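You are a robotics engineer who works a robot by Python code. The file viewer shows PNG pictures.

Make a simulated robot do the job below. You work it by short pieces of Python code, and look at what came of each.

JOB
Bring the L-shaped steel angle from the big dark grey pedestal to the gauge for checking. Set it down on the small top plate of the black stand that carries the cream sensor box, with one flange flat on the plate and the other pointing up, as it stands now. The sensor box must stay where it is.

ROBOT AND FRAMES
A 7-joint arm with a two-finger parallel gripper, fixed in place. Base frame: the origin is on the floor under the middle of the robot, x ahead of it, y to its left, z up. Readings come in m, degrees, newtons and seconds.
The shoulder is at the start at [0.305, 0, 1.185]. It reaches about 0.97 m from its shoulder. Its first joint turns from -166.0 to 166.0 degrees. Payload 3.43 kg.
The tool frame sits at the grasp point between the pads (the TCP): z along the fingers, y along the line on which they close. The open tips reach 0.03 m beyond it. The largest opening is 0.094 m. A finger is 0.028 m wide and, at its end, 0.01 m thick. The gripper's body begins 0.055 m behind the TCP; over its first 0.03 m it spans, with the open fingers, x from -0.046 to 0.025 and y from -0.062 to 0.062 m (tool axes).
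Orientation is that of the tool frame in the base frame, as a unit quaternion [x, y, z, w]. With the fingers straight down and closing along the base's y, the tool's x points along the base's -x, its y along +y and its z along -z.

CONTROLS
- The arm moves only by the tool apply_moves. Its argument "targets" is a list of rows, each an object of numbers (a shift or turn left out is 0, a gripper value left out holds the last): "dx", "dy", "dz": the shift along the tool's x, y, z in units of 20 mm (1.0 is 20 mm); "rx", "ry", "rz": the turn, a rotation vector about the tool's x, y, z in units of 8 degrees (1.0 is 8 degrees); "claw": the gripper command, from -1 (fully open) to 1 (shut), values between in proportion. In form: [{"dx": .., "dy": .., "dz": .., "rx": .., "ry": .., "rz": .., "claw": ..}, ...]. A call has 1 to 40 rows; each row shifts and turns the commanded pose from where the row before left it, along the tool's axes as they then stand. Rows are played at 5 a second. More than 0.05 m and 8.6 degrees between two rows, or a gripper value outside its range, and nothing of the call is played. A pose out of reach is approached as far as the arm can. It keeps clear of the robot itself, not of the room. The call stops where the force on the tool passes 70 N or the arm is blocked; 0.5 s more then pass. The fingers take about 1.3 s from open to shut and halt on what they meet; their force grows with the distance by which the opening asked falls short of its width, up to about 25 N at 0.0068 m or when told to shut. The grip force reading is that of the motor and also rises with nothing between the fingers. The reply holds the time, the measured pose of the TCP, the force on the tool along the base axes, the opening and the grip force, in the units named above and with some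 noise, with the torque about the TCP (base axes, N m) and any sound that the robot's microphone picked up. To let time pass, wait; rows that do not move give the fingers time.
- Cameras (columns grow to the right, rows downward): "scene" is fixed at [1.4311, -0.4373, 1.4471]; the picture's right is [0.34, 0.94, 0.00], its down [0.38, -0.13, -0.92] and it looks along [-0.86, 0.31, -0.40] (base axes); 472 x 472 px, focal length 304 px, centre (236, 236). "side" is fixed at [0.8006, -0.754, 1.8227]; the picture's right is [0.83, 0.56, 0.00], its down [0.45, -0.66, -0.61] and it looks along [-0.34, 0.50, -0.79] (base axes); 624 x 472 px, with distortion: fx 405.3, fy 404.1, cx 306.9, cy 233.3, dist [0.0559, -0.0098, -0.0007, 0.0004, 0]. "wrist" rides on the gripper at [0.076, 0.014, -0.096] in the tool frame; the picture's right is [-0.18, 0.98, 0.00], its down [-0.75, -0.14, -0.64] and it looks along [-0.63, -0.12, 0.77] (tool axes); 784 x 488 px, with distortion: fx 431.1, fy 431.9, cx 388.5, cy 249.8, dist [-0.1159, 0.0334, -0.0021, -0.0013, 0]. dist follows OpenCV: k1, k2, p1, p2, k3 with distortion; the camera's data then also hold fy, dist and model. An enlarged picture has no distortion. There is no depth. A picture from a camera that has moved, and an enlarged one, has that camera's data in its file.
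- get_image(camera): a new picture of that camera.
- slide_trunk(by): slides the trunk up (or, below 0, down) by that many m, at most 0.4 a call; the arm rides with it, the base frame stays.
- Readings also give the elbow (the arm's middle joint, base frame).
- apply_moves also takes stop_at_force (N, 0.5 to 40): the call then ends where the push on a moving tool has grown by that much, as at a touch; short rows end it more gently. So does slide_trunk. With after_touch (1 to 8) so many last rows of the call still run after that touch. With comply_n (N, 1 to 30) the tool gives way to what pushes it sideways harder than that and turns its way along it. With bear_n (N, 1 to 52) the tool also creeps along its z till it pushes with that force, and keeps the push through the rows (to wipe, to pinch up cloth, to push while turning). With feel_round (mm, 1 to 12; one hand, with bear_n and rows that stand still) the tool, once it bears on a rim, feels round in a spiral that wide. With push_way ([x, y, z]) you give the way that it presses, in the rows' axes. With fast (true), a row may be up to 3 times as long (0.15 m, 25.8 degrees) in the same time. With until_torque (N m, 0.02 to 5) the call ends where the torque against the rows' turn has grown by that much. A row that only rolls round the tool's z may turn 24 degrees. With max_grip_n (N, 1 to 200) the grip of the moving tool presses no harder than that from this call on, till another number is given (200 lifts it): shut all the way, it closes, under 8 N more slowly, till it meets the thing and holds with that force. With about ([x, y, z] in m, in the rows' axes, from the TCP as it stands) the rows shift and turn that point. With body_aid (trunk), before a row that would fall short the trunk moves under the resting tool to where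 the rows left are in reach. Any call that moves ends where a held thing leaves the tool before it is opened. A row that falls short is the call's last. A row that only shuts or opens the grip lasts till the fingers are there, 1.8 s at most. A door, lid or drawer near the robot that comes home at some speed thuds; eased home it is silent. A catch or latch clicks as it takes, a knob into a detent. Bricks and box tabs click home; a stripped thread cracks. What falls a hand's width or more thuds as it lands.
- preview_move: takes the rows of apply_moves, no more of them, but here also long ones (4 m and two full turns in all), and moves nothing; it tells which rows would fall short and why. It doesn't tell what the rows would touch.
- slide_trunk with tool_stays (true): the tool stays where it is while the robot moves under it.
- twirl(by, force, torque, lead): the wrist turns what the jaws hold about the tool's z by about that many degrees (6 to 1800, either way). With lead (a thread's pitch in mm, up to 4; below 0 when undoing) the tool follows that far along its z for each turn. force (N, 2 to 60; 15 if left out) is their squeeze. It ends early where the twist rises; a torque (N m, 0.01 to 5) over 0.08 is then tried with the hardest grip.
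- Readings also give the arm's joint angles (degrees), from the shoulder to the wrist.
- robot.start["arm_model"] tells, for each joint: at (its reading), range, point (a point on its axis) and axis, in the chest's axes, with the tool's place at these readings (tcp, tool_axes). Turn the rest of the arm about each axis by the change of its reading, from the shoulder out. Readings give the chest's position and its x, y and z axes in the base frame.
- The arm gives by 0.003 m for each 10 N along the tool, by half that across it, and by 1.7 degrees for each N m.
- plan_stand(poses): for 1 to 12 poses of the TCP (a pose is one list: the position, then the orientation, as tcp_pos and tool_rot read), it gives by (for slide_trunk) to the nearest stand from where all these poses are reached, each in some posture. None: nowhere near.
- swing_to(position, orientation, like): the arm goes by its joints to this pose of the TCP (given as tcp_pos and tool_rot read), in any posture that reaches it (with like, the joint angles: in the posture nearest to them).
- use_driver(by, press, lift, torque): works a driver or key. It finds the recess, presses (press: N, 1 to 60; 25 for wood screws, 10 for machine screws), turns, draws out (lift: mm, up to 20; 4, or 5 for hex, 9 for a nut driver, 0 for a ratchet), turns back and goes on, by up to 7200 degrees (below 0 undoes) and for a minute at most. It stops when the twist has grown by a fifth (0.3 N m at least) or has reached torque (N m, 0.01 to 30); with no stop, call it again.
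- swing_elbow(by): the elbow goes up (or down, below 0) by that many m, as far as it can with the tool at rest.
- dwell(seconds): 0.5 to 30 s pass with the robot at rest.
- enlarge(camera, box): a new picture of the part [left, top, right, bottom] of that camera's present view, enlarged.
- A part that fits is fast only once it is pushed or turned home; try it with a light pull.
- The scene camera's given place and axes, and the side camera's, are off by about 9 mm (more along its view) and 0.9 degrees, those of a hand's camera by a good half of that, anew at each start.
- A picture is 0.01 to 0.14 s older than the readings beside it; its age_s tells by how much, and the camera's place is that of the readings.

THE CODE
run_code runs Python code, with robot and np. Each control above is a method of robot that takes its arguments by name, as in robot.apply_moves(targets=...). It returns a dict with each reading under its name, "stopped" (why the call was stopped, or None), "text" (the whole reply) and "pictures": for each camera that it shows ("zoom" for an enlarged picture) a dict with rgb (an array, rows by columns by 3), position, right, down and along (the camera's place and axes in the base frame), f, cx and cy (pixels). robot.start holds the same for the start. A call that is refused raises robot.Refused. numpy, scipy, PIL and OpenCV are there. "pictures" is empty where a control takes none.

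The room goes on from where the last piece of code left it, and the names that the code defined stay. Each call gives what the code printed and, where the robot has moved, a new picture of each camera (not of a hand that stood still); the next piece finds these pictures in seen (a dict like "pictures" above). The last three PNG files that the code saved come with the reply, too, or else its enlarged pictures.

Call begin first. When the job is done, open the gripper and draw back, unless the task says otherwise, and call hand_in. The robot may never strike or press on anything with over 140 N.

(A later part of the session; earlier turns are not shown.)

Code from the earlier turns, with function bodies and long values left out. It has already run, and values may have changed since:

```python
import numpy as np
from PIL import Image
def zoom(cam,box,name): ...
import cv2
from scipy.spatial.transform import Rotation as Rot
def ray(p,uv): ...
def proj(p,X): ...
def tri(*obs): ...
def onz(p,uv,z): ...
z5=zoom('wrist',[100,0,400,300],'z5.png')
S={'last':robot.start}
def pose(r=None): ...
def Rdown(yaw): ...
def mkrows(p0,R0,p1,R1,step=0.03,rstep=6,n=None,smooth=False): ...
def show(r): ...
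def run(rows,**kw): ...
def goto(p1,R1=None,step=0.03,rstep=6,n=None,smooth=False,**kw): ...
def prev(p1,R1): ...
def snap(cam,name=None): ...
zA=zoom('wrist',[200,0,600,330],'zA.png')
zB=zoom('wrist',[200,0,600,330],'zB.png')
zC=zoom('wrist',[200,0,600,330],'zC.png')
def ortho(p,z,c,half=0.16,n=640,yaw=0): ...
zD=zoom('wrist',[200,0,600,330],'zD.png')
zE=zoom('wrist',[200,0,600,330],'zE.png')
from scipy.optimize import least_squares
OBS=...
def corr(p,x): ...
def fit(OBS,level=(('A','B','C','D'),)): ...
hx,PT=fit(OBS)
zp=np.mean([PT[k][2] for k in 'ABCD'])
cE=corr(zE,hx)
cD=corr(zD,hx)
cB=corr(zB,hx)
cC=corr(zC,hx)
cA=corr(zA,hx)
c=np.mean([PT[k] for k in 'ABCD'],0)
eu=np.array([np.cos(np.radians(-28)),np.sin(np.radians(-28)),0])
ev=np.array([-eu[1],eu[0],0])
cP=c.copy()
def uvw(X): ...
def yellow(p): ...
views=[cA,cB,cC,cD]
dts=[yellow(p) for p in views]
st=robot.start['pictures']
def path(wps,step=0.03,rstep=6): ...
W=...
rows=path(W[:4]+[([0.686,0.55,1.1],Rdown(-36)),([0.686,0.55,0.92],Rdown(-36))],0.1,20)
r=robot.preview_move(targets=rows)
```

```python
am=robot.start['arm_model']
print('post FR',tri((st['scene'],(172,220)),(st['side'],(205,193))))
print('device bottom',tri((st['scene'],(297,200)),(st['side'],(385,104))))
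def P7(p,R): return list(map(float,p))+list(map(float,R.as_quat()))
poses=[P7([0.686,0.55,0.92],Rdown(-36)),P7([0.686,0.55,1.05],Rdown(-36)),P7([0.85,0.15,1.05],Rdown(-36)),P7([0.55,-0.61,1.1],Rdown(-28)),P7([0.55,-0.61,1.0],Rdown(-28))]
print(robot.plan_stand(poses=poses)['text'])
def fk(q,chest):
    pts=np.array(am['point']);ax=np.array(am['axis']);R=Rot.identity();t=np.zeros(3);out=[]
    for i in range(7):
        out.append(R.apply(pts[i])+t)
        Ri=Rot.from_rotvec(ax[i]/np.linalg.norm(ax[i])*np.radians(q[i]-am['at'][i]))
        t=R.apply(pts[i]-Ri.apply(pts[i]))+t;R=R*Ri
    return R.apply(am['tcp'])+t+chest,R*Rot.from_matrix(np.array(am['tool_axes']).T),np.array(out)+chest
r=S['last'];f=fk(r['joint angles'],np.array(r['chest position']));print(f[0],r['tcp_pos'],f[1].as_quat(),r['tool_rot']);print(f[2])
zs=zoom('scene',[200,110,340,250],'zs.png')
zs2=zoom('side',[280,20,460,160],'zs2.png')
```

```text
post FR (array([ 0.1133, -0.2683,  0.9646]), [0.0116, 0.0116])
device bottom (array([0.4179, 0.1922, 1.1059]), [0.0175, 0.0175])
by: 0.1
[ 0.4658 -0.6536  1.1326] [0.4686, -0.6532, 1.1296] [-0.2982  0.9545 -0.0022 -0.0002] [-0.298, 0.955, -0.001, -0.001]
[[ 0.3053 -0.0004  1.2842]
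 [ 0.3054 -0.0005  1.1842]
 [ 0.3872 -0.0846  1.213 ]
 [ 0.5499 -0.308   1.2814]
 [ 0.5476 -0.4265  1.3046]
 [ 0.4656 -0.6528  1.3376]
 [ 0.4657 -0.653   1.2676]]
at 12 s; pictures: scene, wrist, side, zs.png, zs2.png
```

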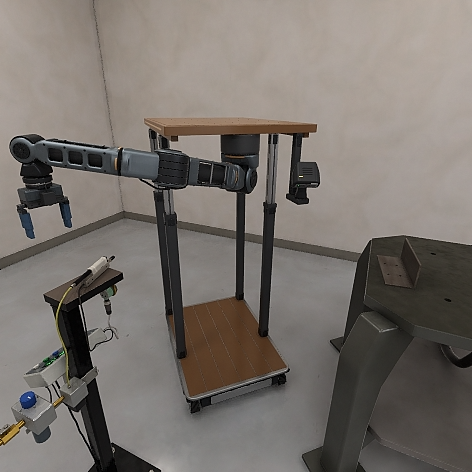

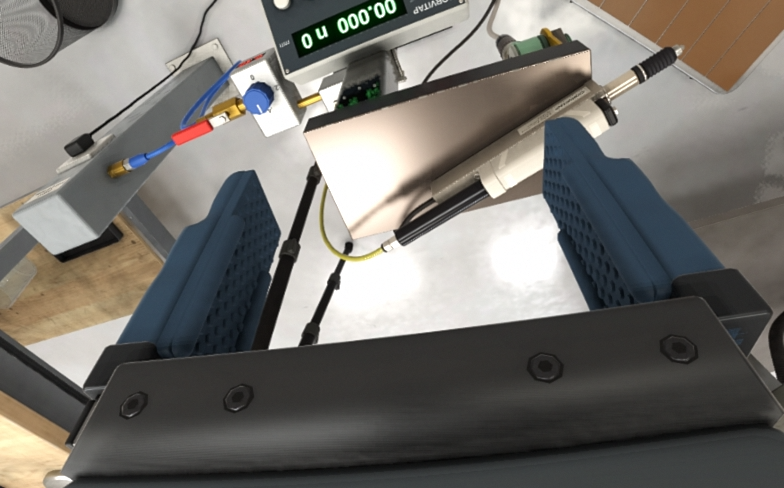

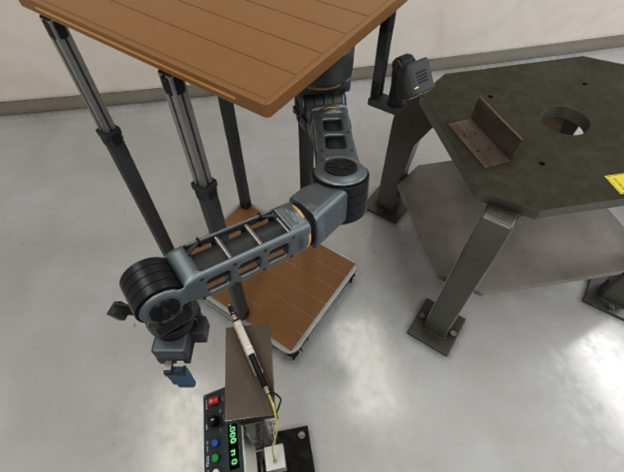

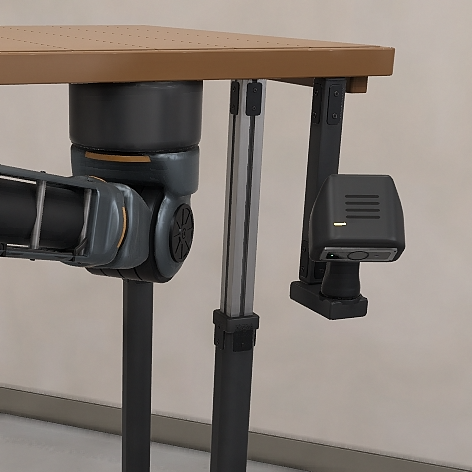

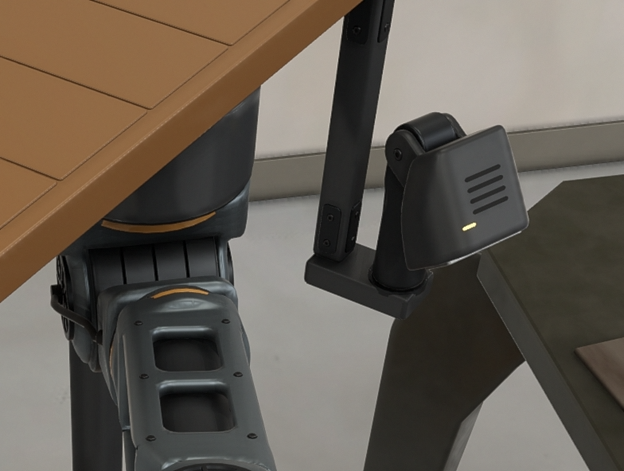

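```python
r=run(path([([0.70,-0.45,1.13],Rdown(-10)),([0.88,-0.2,1.10],Rdown(-30))]))
r=robot.slide_trunk(by=0.17,tool_stays=True);S['last']=r;show(r)
rows=path([([0.92,0.1,1.05],Rdown(-36)),([0.80,0.38,1.05],Rdown(-36)),([0.686,0.55,1.05],Rdown(-36)),([0.686,0.55,0.92],Rdown(-36))],0.05,20)
r=robot.preview_move(targets=rows);print(len(rows),r['text'])
```

```text
t 17.3 pos [ 0.879  -0.2005  1.1005] rot(vs down) [  0.1  -0.1 -29.8] F [0.0, -0.3, 0.5] M [-0.01, 0.05, 0.0] w 0.0936 gf 0.1 stop None
   q [-19.9, 96.2, 79.6, 84.0, -95.0, -100.9, -35.3] elbow [0.691, 0.0985, 1.2383] trunk [-0.3, 0.19]
t 20.4 pos [ 0.8789 -0.2009  1.1002] rot(vs down) [  0.   -0.1 -29.7] F [-1.0, -0.2, 0.5] M [0.03, 0.01, 0.0] w 0.0936 gf 0.1 stop None
   q [-21.2, 84.5, 90.2, 86.7, -84.3, -89.5, -35.8] elbow [0.6922, 0.1096, 1.3169] trunk [-0.47, 0.02]
22 would fall short: row 9, 10, 11, 12, 13, 14, 15, 16, 17, 18, 19, 20, 21, 22 (row 9: the arm would meet the robot's body; short by 0.019 m and 0.0 degrees; another posture of the arm reaches the last pose; with body_aid the robot looks for a place from which the rows are in reach)
at 20 s; pictures: scene, wrist, side
```

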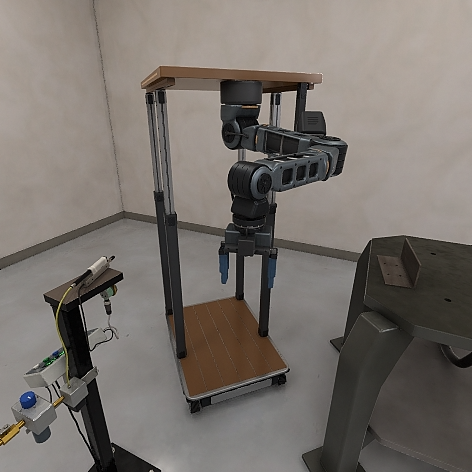

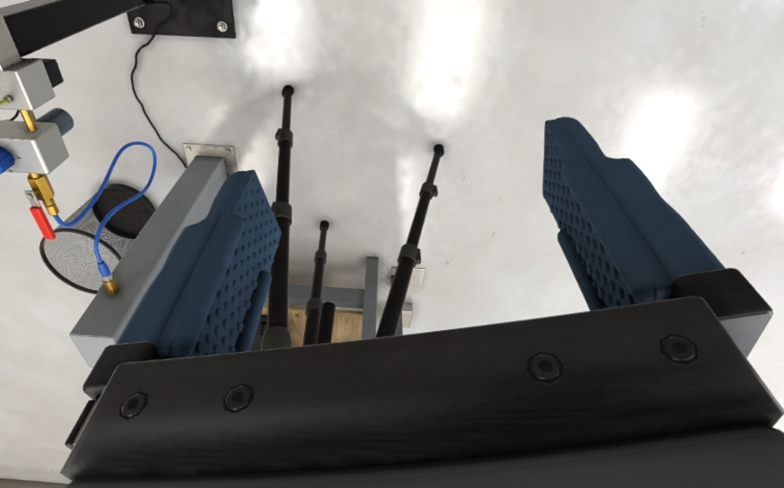

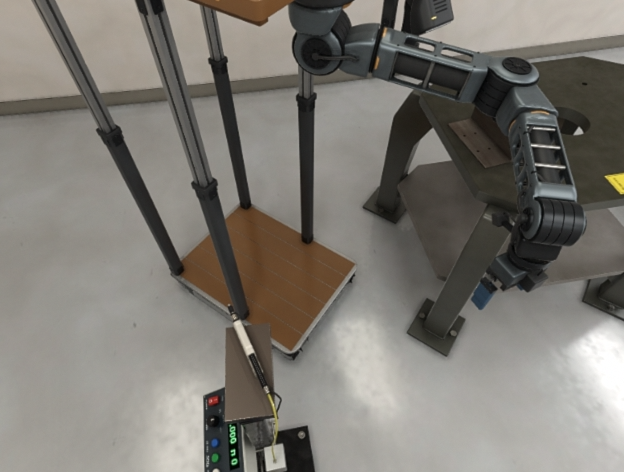

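```python
r=goto([0.93,-0.2,1.04],Rdown(-36))
r=robot.swing_elbow(by=-0.2);S['last']=r;show(r);print(r['text'])
rows=path([([0.96,0.1,1.03],Rdown(-36)),([0.84,0.38,1.03],Rdown(-36)),([0.686,0.55,1.03],Rdown(-36)),([0.686,0.55,0.92],Rdown(-36))],0.05,20)
r=robot.preview_move(targets=rows);print(len(rows),r['text'])
```

```text
t 22.2 pos [ 0.9314 -0.1984  1.0405] rot(vs down) [ -0.1  -0.1 -36.3] F [-0.6, -0.3, 0.6] M [0.0, 0.02, 0.0] w 0.0936 gf 0.1 stop None
   q [-16.2, 80.1, 91.6, 71.3, -81.0, -85.2, -19.4] elbow [0.6968, 0.0737, 1.2864] trunk [-0.47, 0.02]
t 24.4 pos [ 0.9315 -0.1994  1.0404] rot(vs down) [ -0.1  -0.1 -36.3] F [0.1, -0.5, 0.1] M [-0.03, -0.01, 0.0] w 0.0936 gf 0.2 stop None
   q [0.3, 51.3, 32.5, 71.3, -27.6, -114.8, 1.7] elbow [0.6409, -0.0236, 1.1302] trunk [-0.47, 0.02]
time_s: 24.4
tcp_pos: [0.9315, -0.1994, 1.0404]
tool_rot: [0.311, 0.95, -0.001, 0.001]
ft_force: [0.1, -0.5, 0.1]
moment: [-0.03, -0.01, 0.0]
grip_width: 0.0936
gripper_force: 0.2
joint angles: [0.3, 51.3, 32.5, 71.3, -27.6, -114.8, 1.7]
elbow: [0.6409, -0.0236, 1.1302]
out of reach, approached as far as the arm can: row 1
trunk travel left (down, up): [-0.47, 0.02]
chest position: [0.3065, -0.0009, 1.3539]
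chest axes: [[1.0, 0.0001, -0.0017], [-0.0001, 1.0, 0.0], [0.0017, 0.0, 1.0]]
22 would fall short: row 18, 19 (row 18: the arm would meet the robot's body; short by 0.033 m and 0.0 degrees; another posture of the arm reaches the last pose; with body_aid the robot looks for a place from which the rows are in reach)
at 24 s; pictures: scene, wrist, side
```

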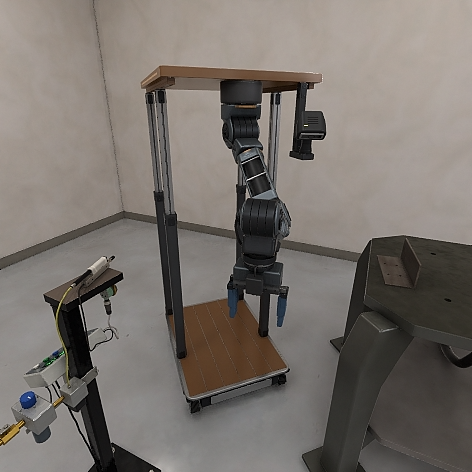

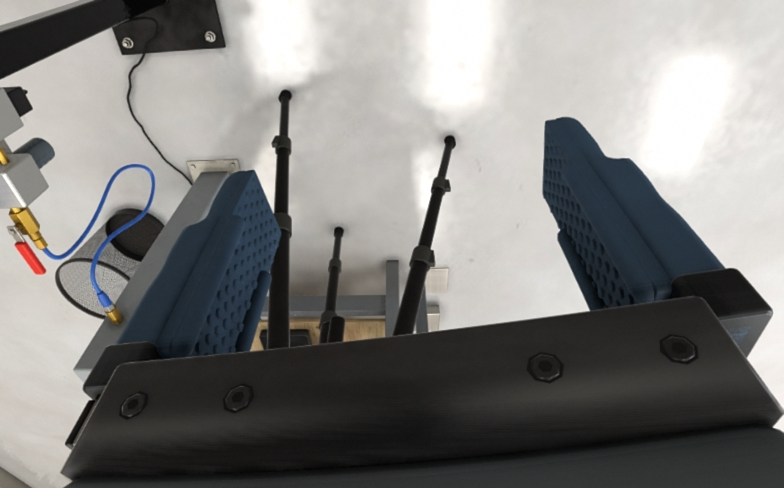

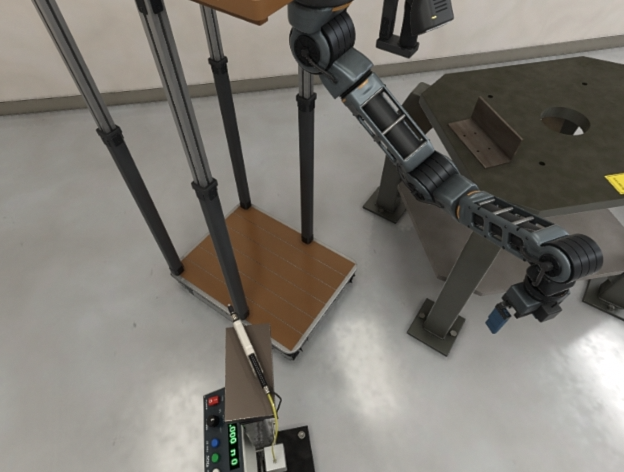

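```python
r=robot.slide_trunk(by=0.015,tool_stays=True);S['last']=r;show(r)
for z in (1.03,1.015,1.0):
    rows=path([([0.96,0.1,z],Rdown(-36)),([0.84,0.38,z],Rdown(-36)),([0.686,0.55,z],Rdown(-36)),([0.686,0.55,0.92],Rdown(-36))],0.04,20)
    r=robot.preview_move(targets=rows);print(z,len(rows),r['text'])
rows=path([([0.96,0.1,1.03],Rdown(0)),([0.80,0.35,1.05],Rdown(54))],0.04,20)
r=robot.preview_move(targets=rows);print(len(rows),r['text'])
rows=path([([0.96,0.1,1.03],Rdown(0)),([0.80,0.42,1.03],Rdown(140))],0.04,20)
r=robot.preview_move(targets=rows);print(len(rows),r['text'])
```

```text
t 25.3 pos [ 0.9316 -0.1989  1.0402] rot(vs down) [ -0.1  -0.1 -36.1] F [-0.3, 0.3, -0.8] M [0.0, 0.03, 0.01] w 0.0936 gf 0.2 stop None
   q [0.9, 50.2, 31.4, 70.6, -26.0, -113.7, 2.7] elbow [0.6331, -0.0282, 1.1365] trunk [-0.485, 0.005]
1.03 25 every row is in reach
1.015 25 every row is in reach
1.0 24 every row is in reach
16 every row is in reach
17 every row is in reach
at 25 s; pictures: scene, wrist, side
```

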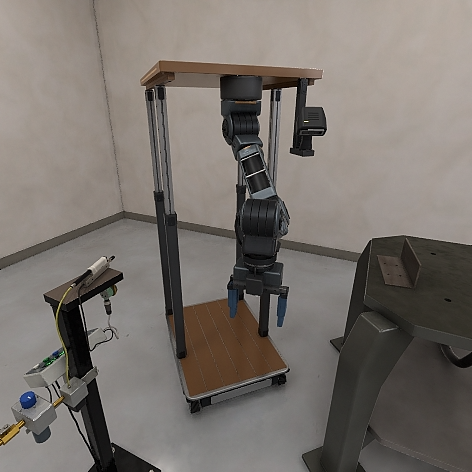

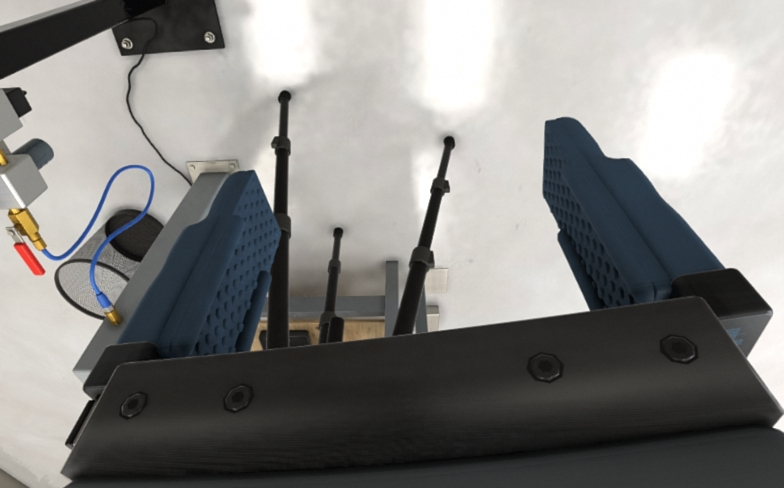

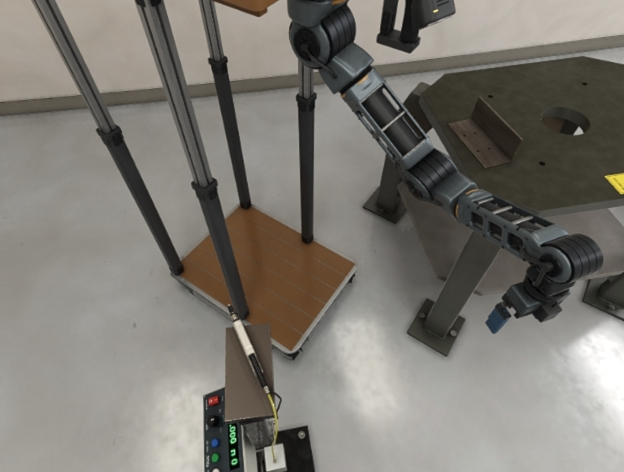

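```python
rows=path([([0.96,0.1,1.03],Rdown(0)),([0.82,0.36,1.03],Rdown(40)),([0.69,0.49,1.03],Rdown(54))],0.03,6)
r=robot.preview_move(targets=rows);print(len(rows),r['text'])
if 'every row' in r['text']:
    run(rows);robot.dwell(seconds=0.5)
    zF=zoom('wrist',[130,0,660,330],'zF.png')
```

```text
28 every row is in reach
t 31.4 pos [0.691  0.4891 1.0329] rot(vs down) [ 0.1 -0.2 53.7] F [0.2, -0.6, -0.1] M [0.0, -0.01, 0.02] w 0.0936 gf 0.1 stop None
   q [-75.4, 47.1, 40.3, 79.7, -31.5, -115.0, -23.0] elbow [0.4093, 0.3007, 1.1161] trunk [-0.485, 0.005]
at 32 s; pictures: scene, wrist, side, zF.png
```

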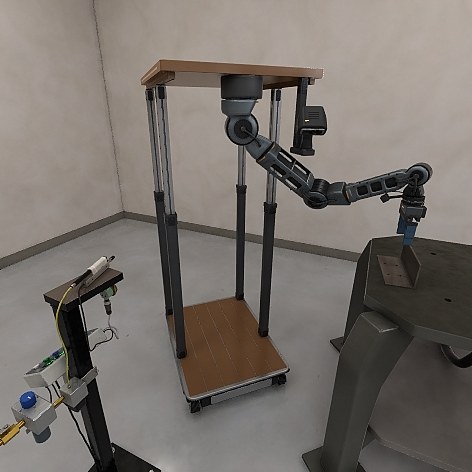

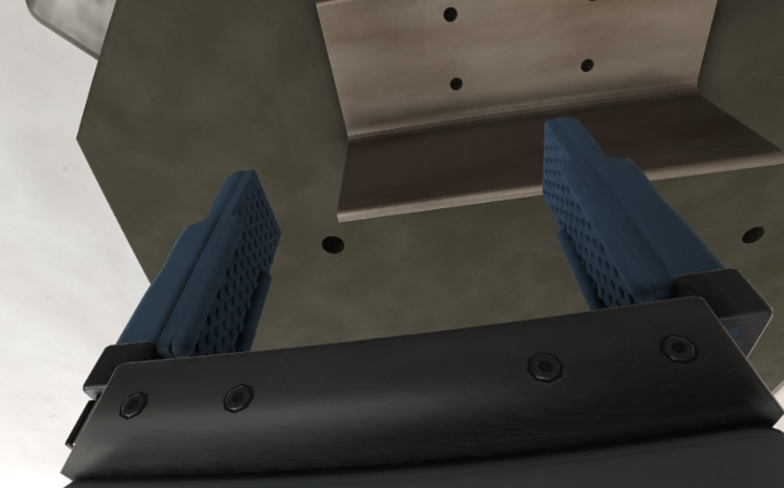

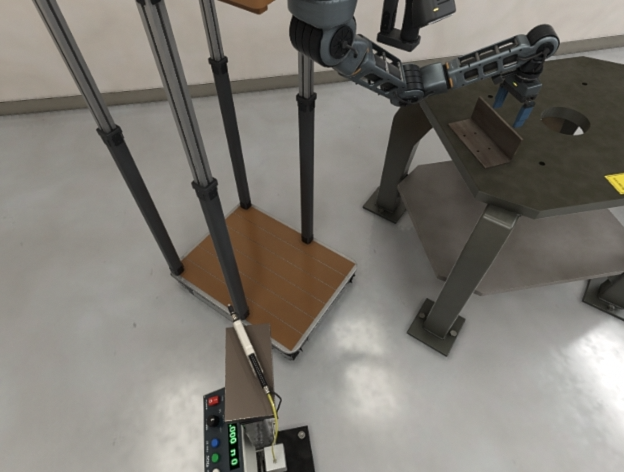

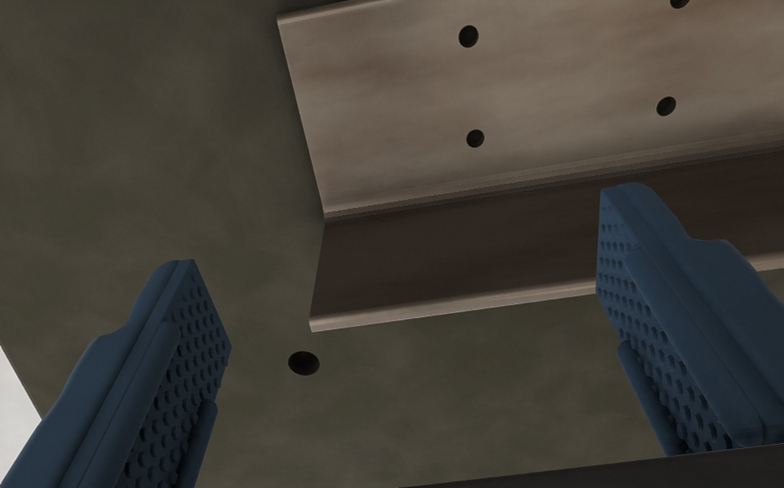

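```python
wF=snap('wrist')
def safe(wps,step=0.03,rstep=6,**kw):
    rows=path(wps,step,rstep)
    r=robot.preview_move(targets=rows[:40]);print(len(rows),r['text'])
    if 'every row' in r['text']: return run(rows,**kw)
safe([([0.64,0.47,1.02],Rdown(45))]);robot.dwell(seconds=0.5)
wG=snap('wrist','wG.png')
safe([([0.62,0.54,1.02],Rdown(-36))]);robot.dwell(seconds=0.5)
wH=snap('wrist')
zH=zoom('wrist',[200,0,600,330],'zH.png')
```

```text
2 every row is in reach
t 32.9 pos [0.639  0.4716 1.0195] rot(vs down) [ 0.  0. 45.] F [0.0, 0.7, 0.9] M [-0.03, 0.03, -0.01] w 0.0936 gf 0.0 stop None
   q [-87.7, 44.8, 52.4, 90.1, -38.1, -115.4, -18.7] elbow [0.3463, 0.2991, 1.1011] trunk [-0.485, 0.005]
14 every row is in reach
t 37.2 pos [0.6234 0.541  1.02  ] rot(vs down) [ -0.1  -0.  -35.9] F [-0.7, -0.7, 0.3] M [0.03, 0.01, 0.01] w 0.0936 gf 0.1 stop None
   q [-85.6, 48.6, 45.9, 77.9, -35.5, -111.9, 72.4] elbow [0.3568, 0.319, 1.1243] trunk [-0.485, 0.005]
at 38 s; pictures: scene, wrist, side, wG.png, zH.png
```

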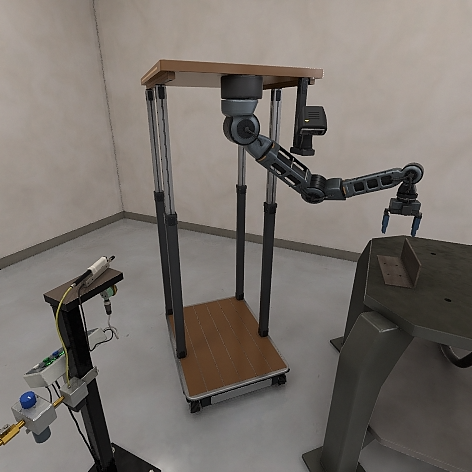

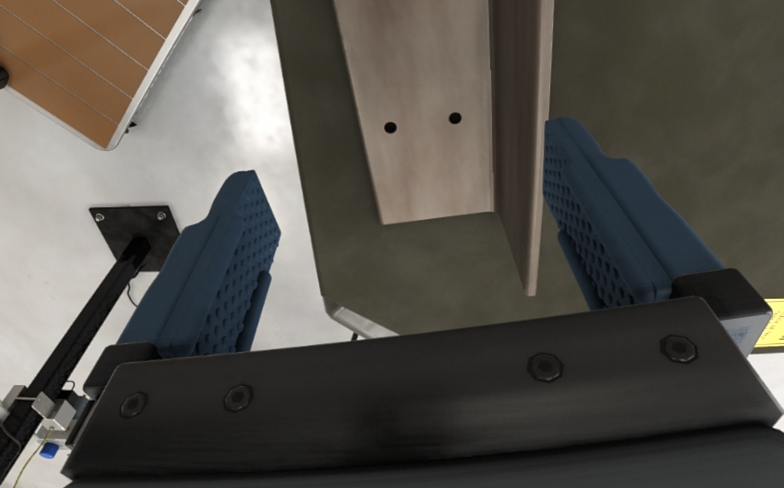

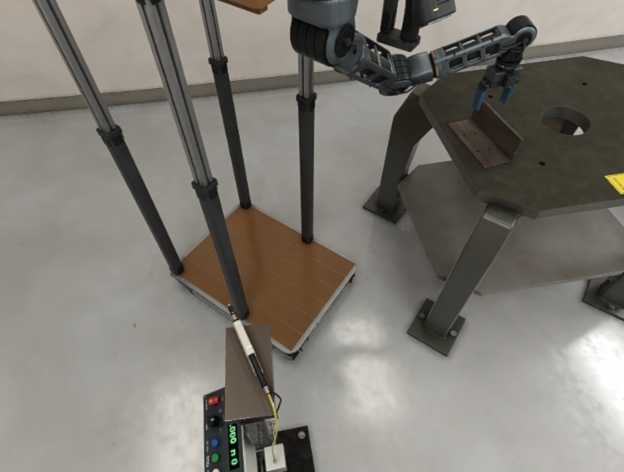

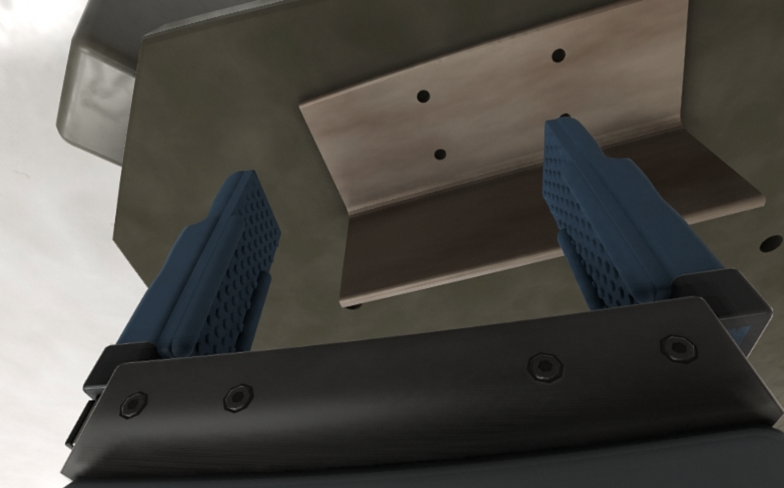

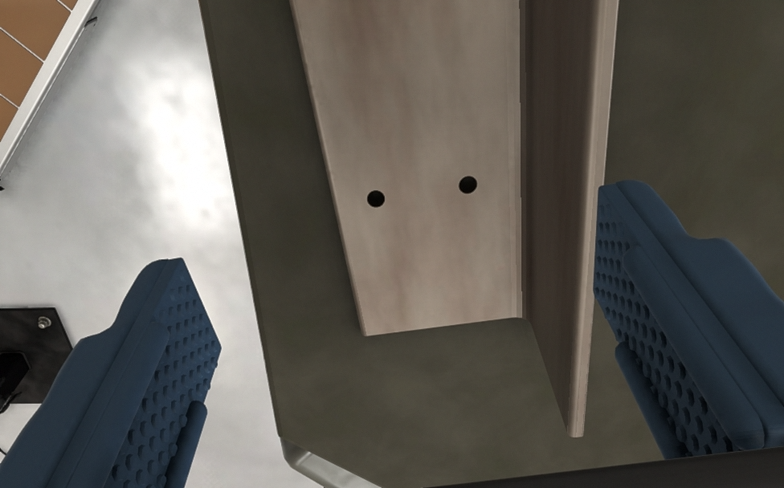

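```python
OBS2=dict(OBS)
OBS2.update({'h3':[(zF,(468,36)),(wG,(423,96)),(zH,(376,199))],
'h4':[(zF,(475,138)),(wG,(440,154)),(zH,(468,185))],
'topn':[(zF,(311,331)),(wG,(341,307)),(zH,(583,436))],
'toen':[(zF,(277,18)),(wG,(299,105)),(zH,(364,335))],
'ph1':[(wF,(753,234)),(wG,(771,243))]})
hx2,PT2=fit(OBS2,level=(('A','B','C','D'),('h3','h4')))
for k in PT2:print(k,PT2[k])
zt=PT2['topn'][2];zh=PT2['h3'][2]
cG=corr(wG,hx2);cF=corr(zF,hx2);cH=corr(zH,hx2);cwF=corr(wF,hx2)
topf=onz(cG,(765,204),zt);h1=onz(cG,(558,55),zh);h2=onz(cF,(666,106),zh)
print('topf',topf,'h1',h1,'h2',h2)
d=PT2['topn']-topf;print('len',np.linalg.norm(d),np.degrees(np.arctan2(d[1],d[0])))
for a,b in ((PT2['h3'],h1),(PT2['h4'],h2)):
    d2=a-b;print(np.linalg.norm(d2),np.degrees(np.arctan2(d2[1],d2[0])))
print('inner top',onz(cH,(569,436),zt),'edge',onz(cH,(618,0),zt))
au=d/np.linalg.norm(d);av=np.array([-au[1],au[0],0]);mid=(PT2['topn']+topf)/2
for k,P in (('toen',PT2['toen']),('h3',PT2['h3']),('h4',PT2['h4']),('h1',h1),('h2',h2),('in',onz(cH,(569,436),zt)),('edge',onz(cH,(618,0),zt)),('innern',onz(cF,(325,218),zh)),('innerf',onz(cG,(682,127),zh))):
    print(k,np.array([(P-mid)@au,(P-mid)@av,P[2]-zt]))
print(mid)
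```

```text
cam [-0.0046  0.0009  0.0008] [ 0.1877 -0.0892 -0.3947] rms 0.8048442042548403
sd [0.0016 0.0028 0.0032 0.0044 0.0039 0.0032 0.0008 0.0007 0.0043]
A [ 0.4113 -0.5442  0.9361]
B [ 0.4874 -0.4762  0.9361]
C [ 0.6205 -0.6259  0.9362]
D [ 0.5453 -0.6937  0.9362]
w [ 0.5286 -0.772   0.6743]
g [ 0.5054 -0.7493  0.6733]
b [ 0.4816 -0.7257  0.6726]
s [ 0.5932 -0.7399  0.707 ]
s2 [ 0.4417 -0.5895  0.707 ]
h3 [0.6523 0.5    0.8277]
h4 [0.6797 0.5365 0.8277]
topn [0.7676 0.5147 0.9235]
toen [0.7059 0.4336 0.8264]
ph1 [0.5669 0.8618 0.8147]
topf [0.5602 0.67   0.9235] h1 [0.5792 0.5548 0.8277] h2 [0.6068 0.5914 0.8277]
len 0.25907624731386697 -36.81844973601274
0.09134351142971579 -36.86477097782763
0.09123109476078331 -36.96068027442152
inner top [0.7632 0.5105 0.9235] edge [0.631  0.6174 0.9235]
toen [ 0.1288 -0.1019 -0.0971]
h3 [ 0.046  -0.0809 -0.0958]
h4 [ 0.0461 -0.0353 -0.0958]
h1 [-0.0453 -0.0808 -0.0958]
h2 [-0.0451 -0.035  -0.0958]
in [ 0.1286 -0.0061  0.    ]
edge [-0.0414  0.0004  0.    ]
innern [ 0.1295 -0.0064 -0.0958]
innerf [-0.1308 -0.0033 -0.0958]
[0.6639 0.5923 0.9235]
at 38 s; pictures: none, as the robot has not moved
```

```python
yawA=-36.87
G=mid-0.003*av
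def claw(w): return float(np.clip(1-2*w/0.094,-1,1))
run([dict(claw=claw(0.04))])
safe([([G[0],G[1],0.975],Rdown(yawA))],0.015)
r=robot.dwell(seconds=0.5);S['last']=r
goto([G[0],G[1],0.975],Rdown(yawA))
r=robot.dwell(seconds=0.5);S['last']=r;show(r);print(G)
zI=zoom('wrist',[250,0,600,330],'zI.png')
zJ=zoom('scene',[360,200,450,300],'zJ.png')
```

```text
t 39.1 pos [0.6197 0.5415 1.0195] rot(vs down) [ -0.1  -0.  -35.9] F [0.1, 0.1, -0.3] M [-0.01, -0.02, 0.04] w 0.0398 gf 0.1 stop None
   q [-85.7, 48.6, 45.9, 77.9, -35.4, -111.9, 72.4] elbow [0.3586, 0.3156, 1.1232] trunk [-0.485, 0.005]
6 would fall short: row 5 (row 5: the arm would meet the robot's body; short by 0.012 m and 0.0 degrees; another posture of the arm reaches the last pose; with body_aid the robot looks for a place from which the rows are in reach)
t 41.2 pos [0.6497 0.5722 0.9897] rot(vs down) [  0.1   0.1 -36.7] F [-1.0, -0.2, 0.4] M [0.04, -0.02, -0.01] w 0.0398 gf 0.0 stop None
   q [-72.8, 48.1, 27.9, 63.6, -21.2, -106.9, 83.6] elbow [0.4208, 0.3057, 1.127] trunk [-0.485, 0.005]
t 41.7 pos [0.6498 0.5723 0.9897] rot(vs down) [  0.2   0.2 -36.7] F [0.0, 0.7, -0.6] M [0.02, 0.01, -0.01] w 0.0398 gf 0.1 stop None
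   q [-72.9, 48.1, 27.9, 63.7, -21.2, -106.9, 83.5] elbow [0.4208, 0.3057, 1.127] trunk [-0.485, 0.005]
[0.6621 0.5899 0.9235]
at 42 s; pictures: scene, wrist, side, zI.png, zJ.png
```

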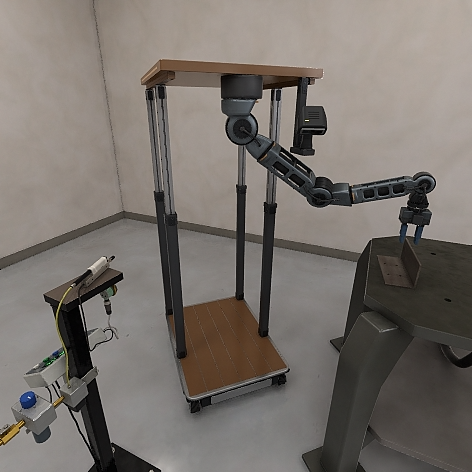

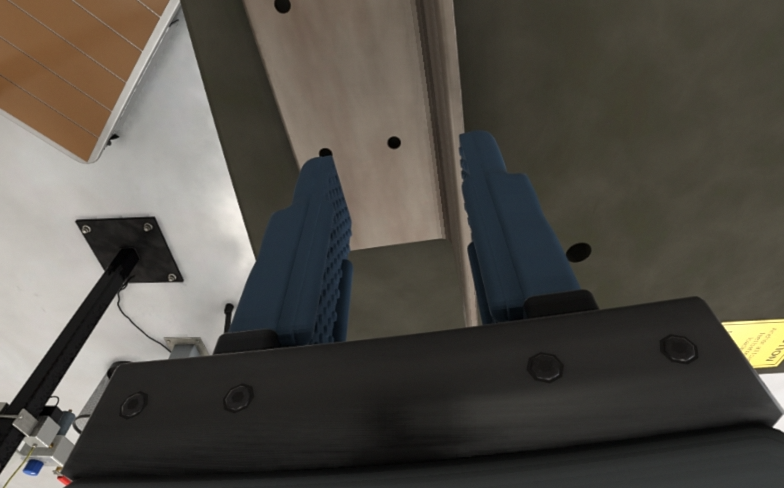

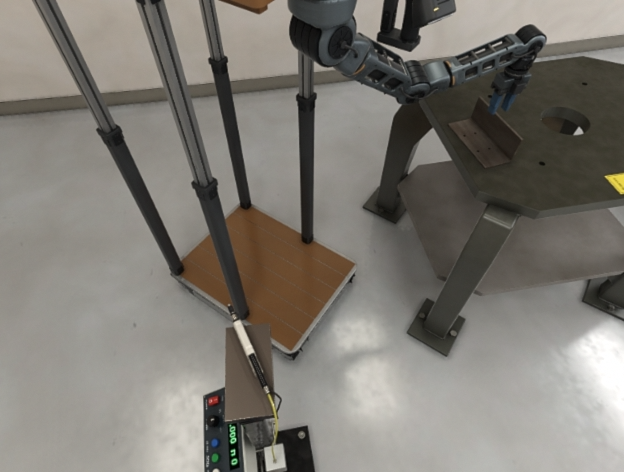

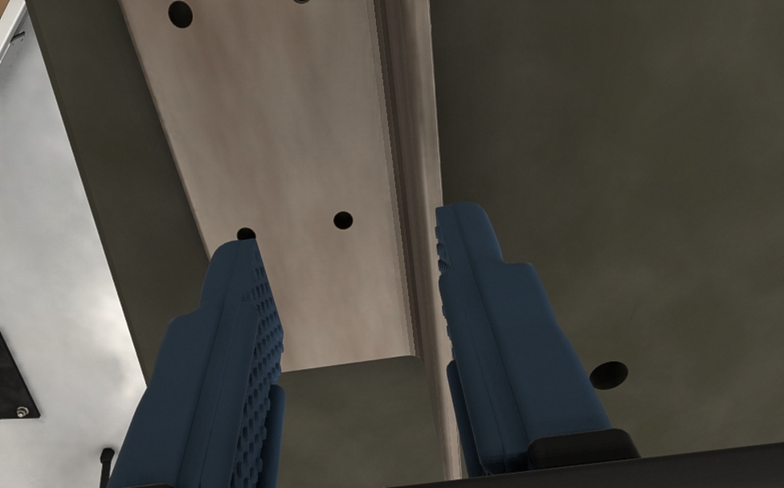

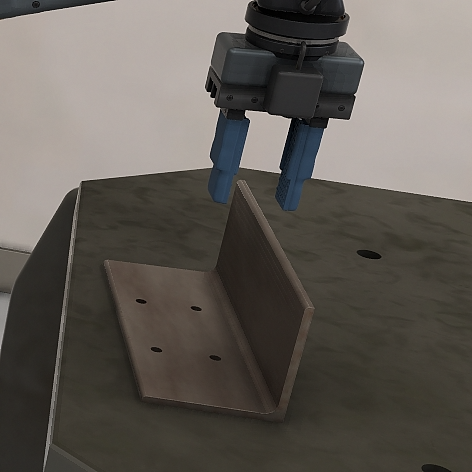

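```python
r=robot.swing_elbow(by=-0.03);S['last']=r;show(r)
for z in (0.975,0.962):
    rows=path([([G[0],G[1],z],Rdown(yawA)),([G[0],G[1],0.894],Rdown(yawA)),([G[0],G[1],0.93],Rdown(yawA))],0.01)
    r=robot.preview_move(targets=rows);print(z,len(rows),r['text'])
```

```text
t 42.5 pos [0.6497 0.5723 0.9897] rot(vs down) [  0.1   0.  -36.7] F [0.2, -0.6, 0.2] M [0.02, 0.0, 0.0] w 0.0398 gf 0.0 stop None
   q [-67.7, 46.5, 17.2, 63.7, -13.0, -108.3, 88.2] elbow [0.4385, 0.2905, 1.117] trunk [-0.485, 0.005]
0.975 16 every row is in reach
0.962 15 every row is in reach
at 43 s; pictures: scene, wrist, side
```

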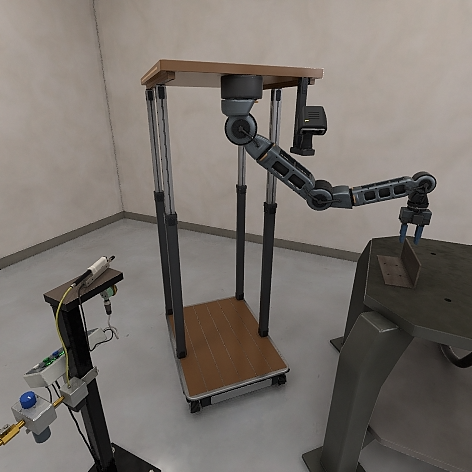

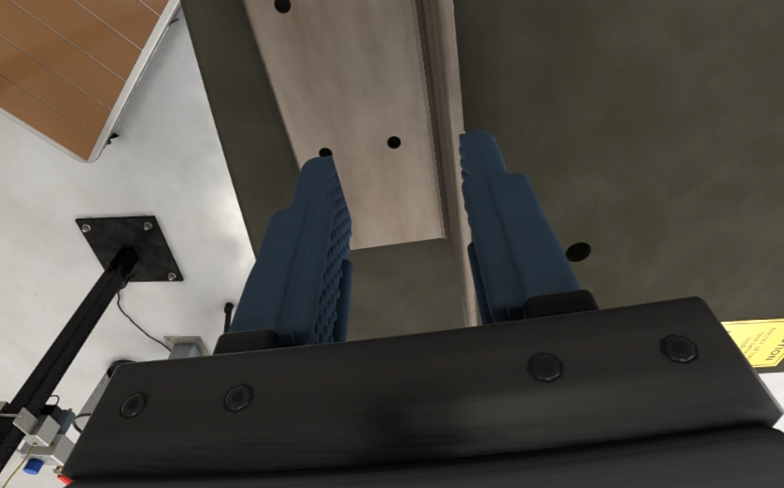

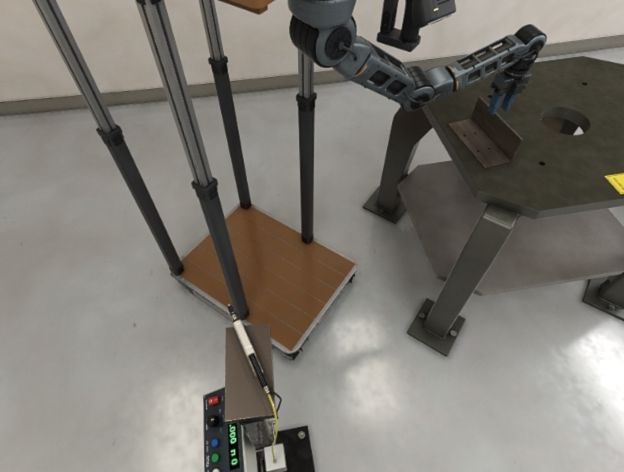

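```python
safe([([G[0],G[1],0.968],Rdown(yawA))],0.01)
r=robot.dwell(seconds=0.5);S['last']=r;show(r);print(G)
T=cP+0.04*eu-0.013*ev;print(T)
CW=[([G[0],G[1],0.894],Rdown(yawA)),([G[0],G[1],0.935],Rdown(yawA)),([0.82,0.38,0.95],Rdown(yawA)),([0.93,0.1,0.99],Rdown(yawA)),([0.91,-0.2,1.05],Rdown(-32)),([0.75,-0.48,1.085],Rdown(-28)),([T[0],T[1],1.085],Rdown(-28)),([T[0],T[1],1.005],Rdown(-28))]
rows=path(CW,0.05);r=robot.preview_move(targets=rows[:40]);print(len(rows),r['text'])
zI=zoom('wrist',[250,0,600,330],'zI.png')
zJ=zoom('scene',[360,200,450,300],'zJ.png')
```

```text
4 every row is in reach
t 44.1 pos [0.6629 0.5901 0.9664] rot(vs down) [  0.1   0.1 -36.7] F [-0.2, -0.6, -0.4] M [-0.05, 0.0, -0.03] w 0.0398 gf 0.1 stop None
   q [-63.4, 49.4, 10.5, 53.4, -8.1, -102.1, 91.5] elbow [0.4561, 0.2929, 1.1391] trunk [-0.485, 0.005]
t 44.6 pos [0.6627 0.59   0.9667] rot(vs down) [  0.2   0.2 -36.6] F [0.4, 0.1, -1.0] M [0.01, 0.02, 0.0] w 0.0398 gf 0.0 stop None
   q [-63.4, 49.3, 10.6, 53.6, -8.1, -102.1, 91.4] elbow [0.4581, 0.2916, 1.1368] trunk [-0.485, 0.005]
[0.6621 0.5899 0.9235]
[ 0.5453 -0.6151  0.9361]
37 every row is in reach
at 45 s; pictures: scene, wrist, side, zI.png, zJ.png
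```

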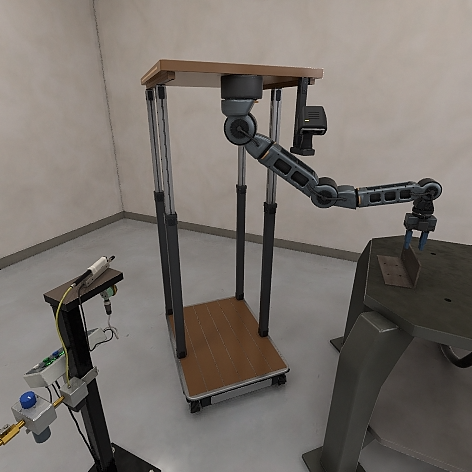

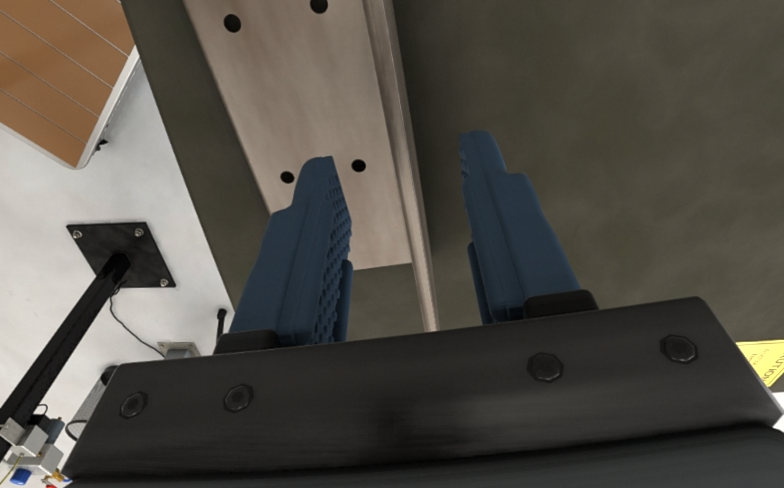

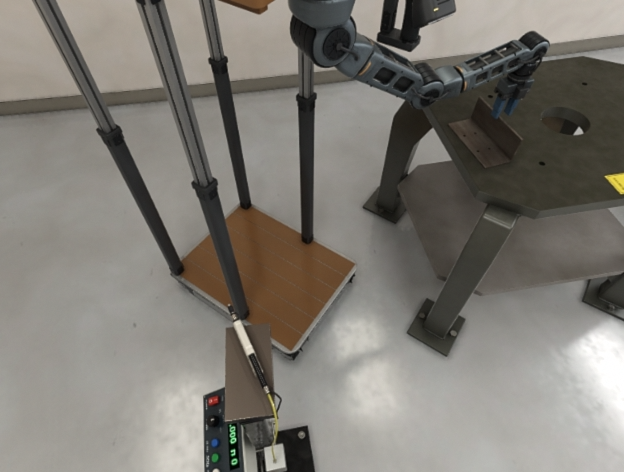

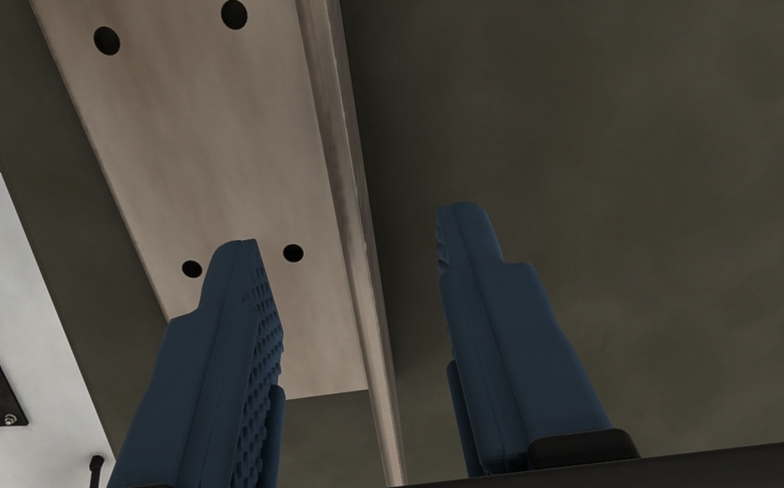

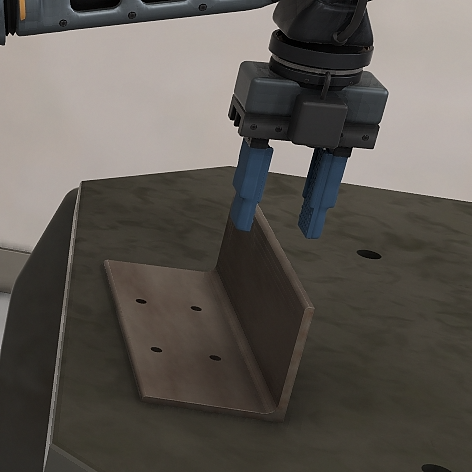

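```python
cI=corr(zI,hx2)
hs=[onz(cI,uv,zh) for uv in ((107,40),(234,14),(192,269),(293,253))]
for P in hs:print(np.array([(P-mid)@au,(P-mid)@av]))
goto([G[0],G[1],0.894],Rdown(yawA),step=0.008,stop_at_force=8)
r=robot.dwell(seconds=1);S['last']=r;show(r)
zI=zoom('wrist',[250,0,600,330],'zI.png')
zJ=zoom('scene',[360,200,450,300],'zJ.png')
```

```text
[-0.0454 -0.0819]
[-0.0452 -0.0362]
[ 0.0464 -0.0822]
[ 0.0465 -0.0365]
t 47.9 pos [0.6634 0.5907 0.8959] rot(vs down) [ -0.5  -0.  -37.2] F [0.5, 0.6, -0.1] M [0.0, -0.02, -0.01] w 0.0398 gf 0.1 stop None
   q [-62.5, 49.7, 10.6, 41.2, -8.1, -90.8, 92.7] elbow [0.4644, 0.2914, 1.1403] trunk [-0.485, 0.005]
t 48.9 pos [0.6633 0.5905 0.8958] rot(vs down) [ -0.5  -0.  -37.2] F [-0.2, 0.9, 0.3] M [0.02, -0.02, 0.0] w 0.0398 gf 0.2 stop None
   q [-62.5, 49.7, 10.6, 41.3, -8.1, -90.9, 92.7] elbow [0.4657, 0.2882, 1.1405] trunk [-0.485, 0.005]
at 49 s; pictures: scene, wrist, side, zI.png, zJ.png
```

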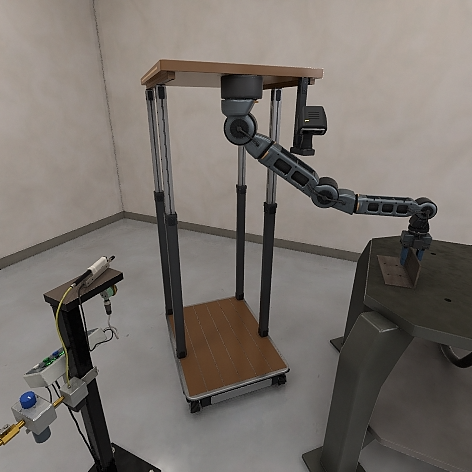

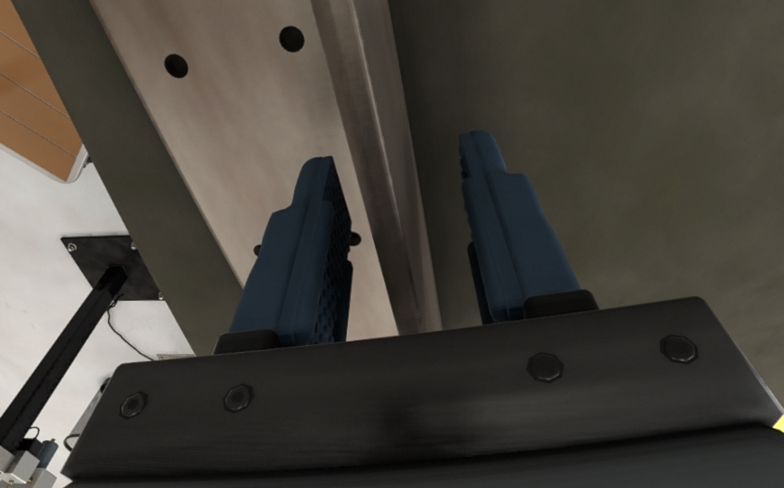

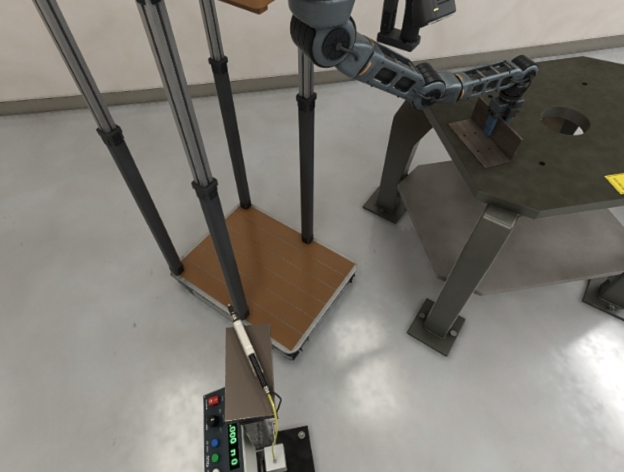

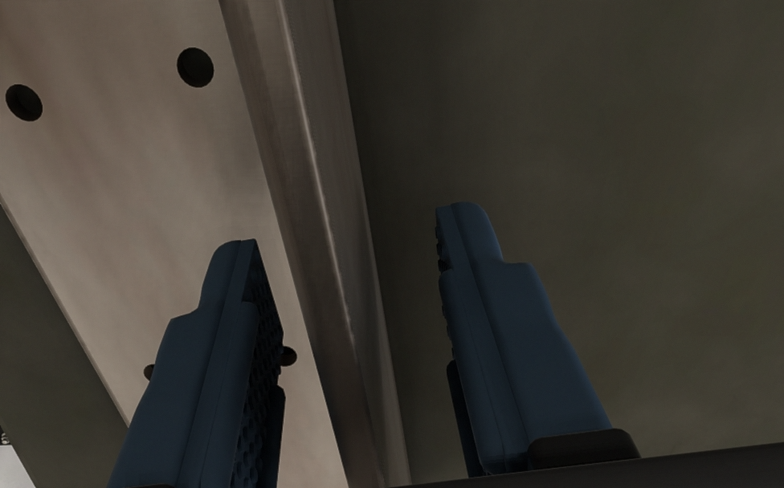

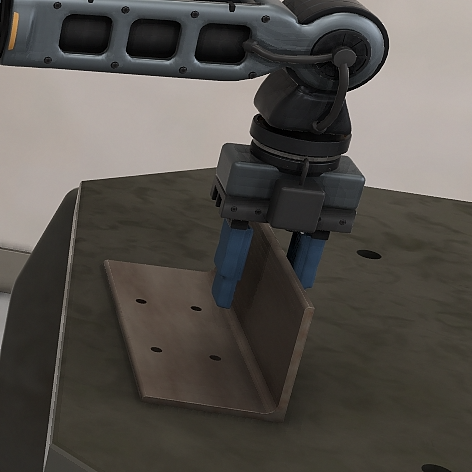

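```python
Gc=G-0.001*av
goto([Gc[0],Gc[1],0.894],Rdown(yawA),n=2)
run([dict(claw=claw(0.016))])
run([dict(claw=1.0)])
r=robot.dwell(seconds=1);S['last']=r;show(r)
pG,RG=pose()
wGrip=snap('wrist')
```

```text
t 49.6 pos [0.6602 0.5859 0.8933] rot(vs down) [ -0.   -0.3 -36.7] F [-0.4, -0.2, 0.3] M [0.0, -0.02, 0.0] w 0.0398 gf 0.0 stop None
   q [-62.8, 48.3, 10.4, 43.5, -8.1, -91.2, 92.4] elbow [0.4625, 0.2861, 1.1296] trunk [-0.485, 0.005]
t 50.6 pos [0.6601 0.5881 0.8922] rot(vs down) [ -0.   -0.3 -36.7] F [2.2, 1.9, -0.4] M [-0.08, 0.0, -0.03] w 0.0164 gf 2.0 stop None
   q [-62.8, 48.6, 10.4, 43.0, -8.1, -91.0, 92.4] elbow [0.4581, 0.288, 1.1324] trunk [-0.485, 0.005]
t 51.4 pos [0.6604 0.59   0.8937] rot(vs down) [  0.1  -0.2 -36.9] F [4.3, 6.0, 0.6] M [-0.09, 0.08, -0.08] w 0.011 gf 25.1 stop None
   q [-62.8, 48.8, 10.5, 42.8, -8.1, -90.9, 92.6] elbow [0.4599, 0.2863, 1.1343] trunk [-0.485, 0.005]
t 52.4 pos [0.6604 0.59   0.8937] rot(vs down) [  0.1  -0.2 -36.9] F [4.4, 5.6, -0.6] M [-0.16, 0.08, -0.01] w 0.011 gf 25.2 stop None
   q [-62.8, 48.8, 10.5, 42.8, -8.1, -90.9, 92.6] elbow [0.4599, 0.2863, 1.1343] trunk [-0.485, 0.005]
at 52 s; pictures: scene, wrist, side
```

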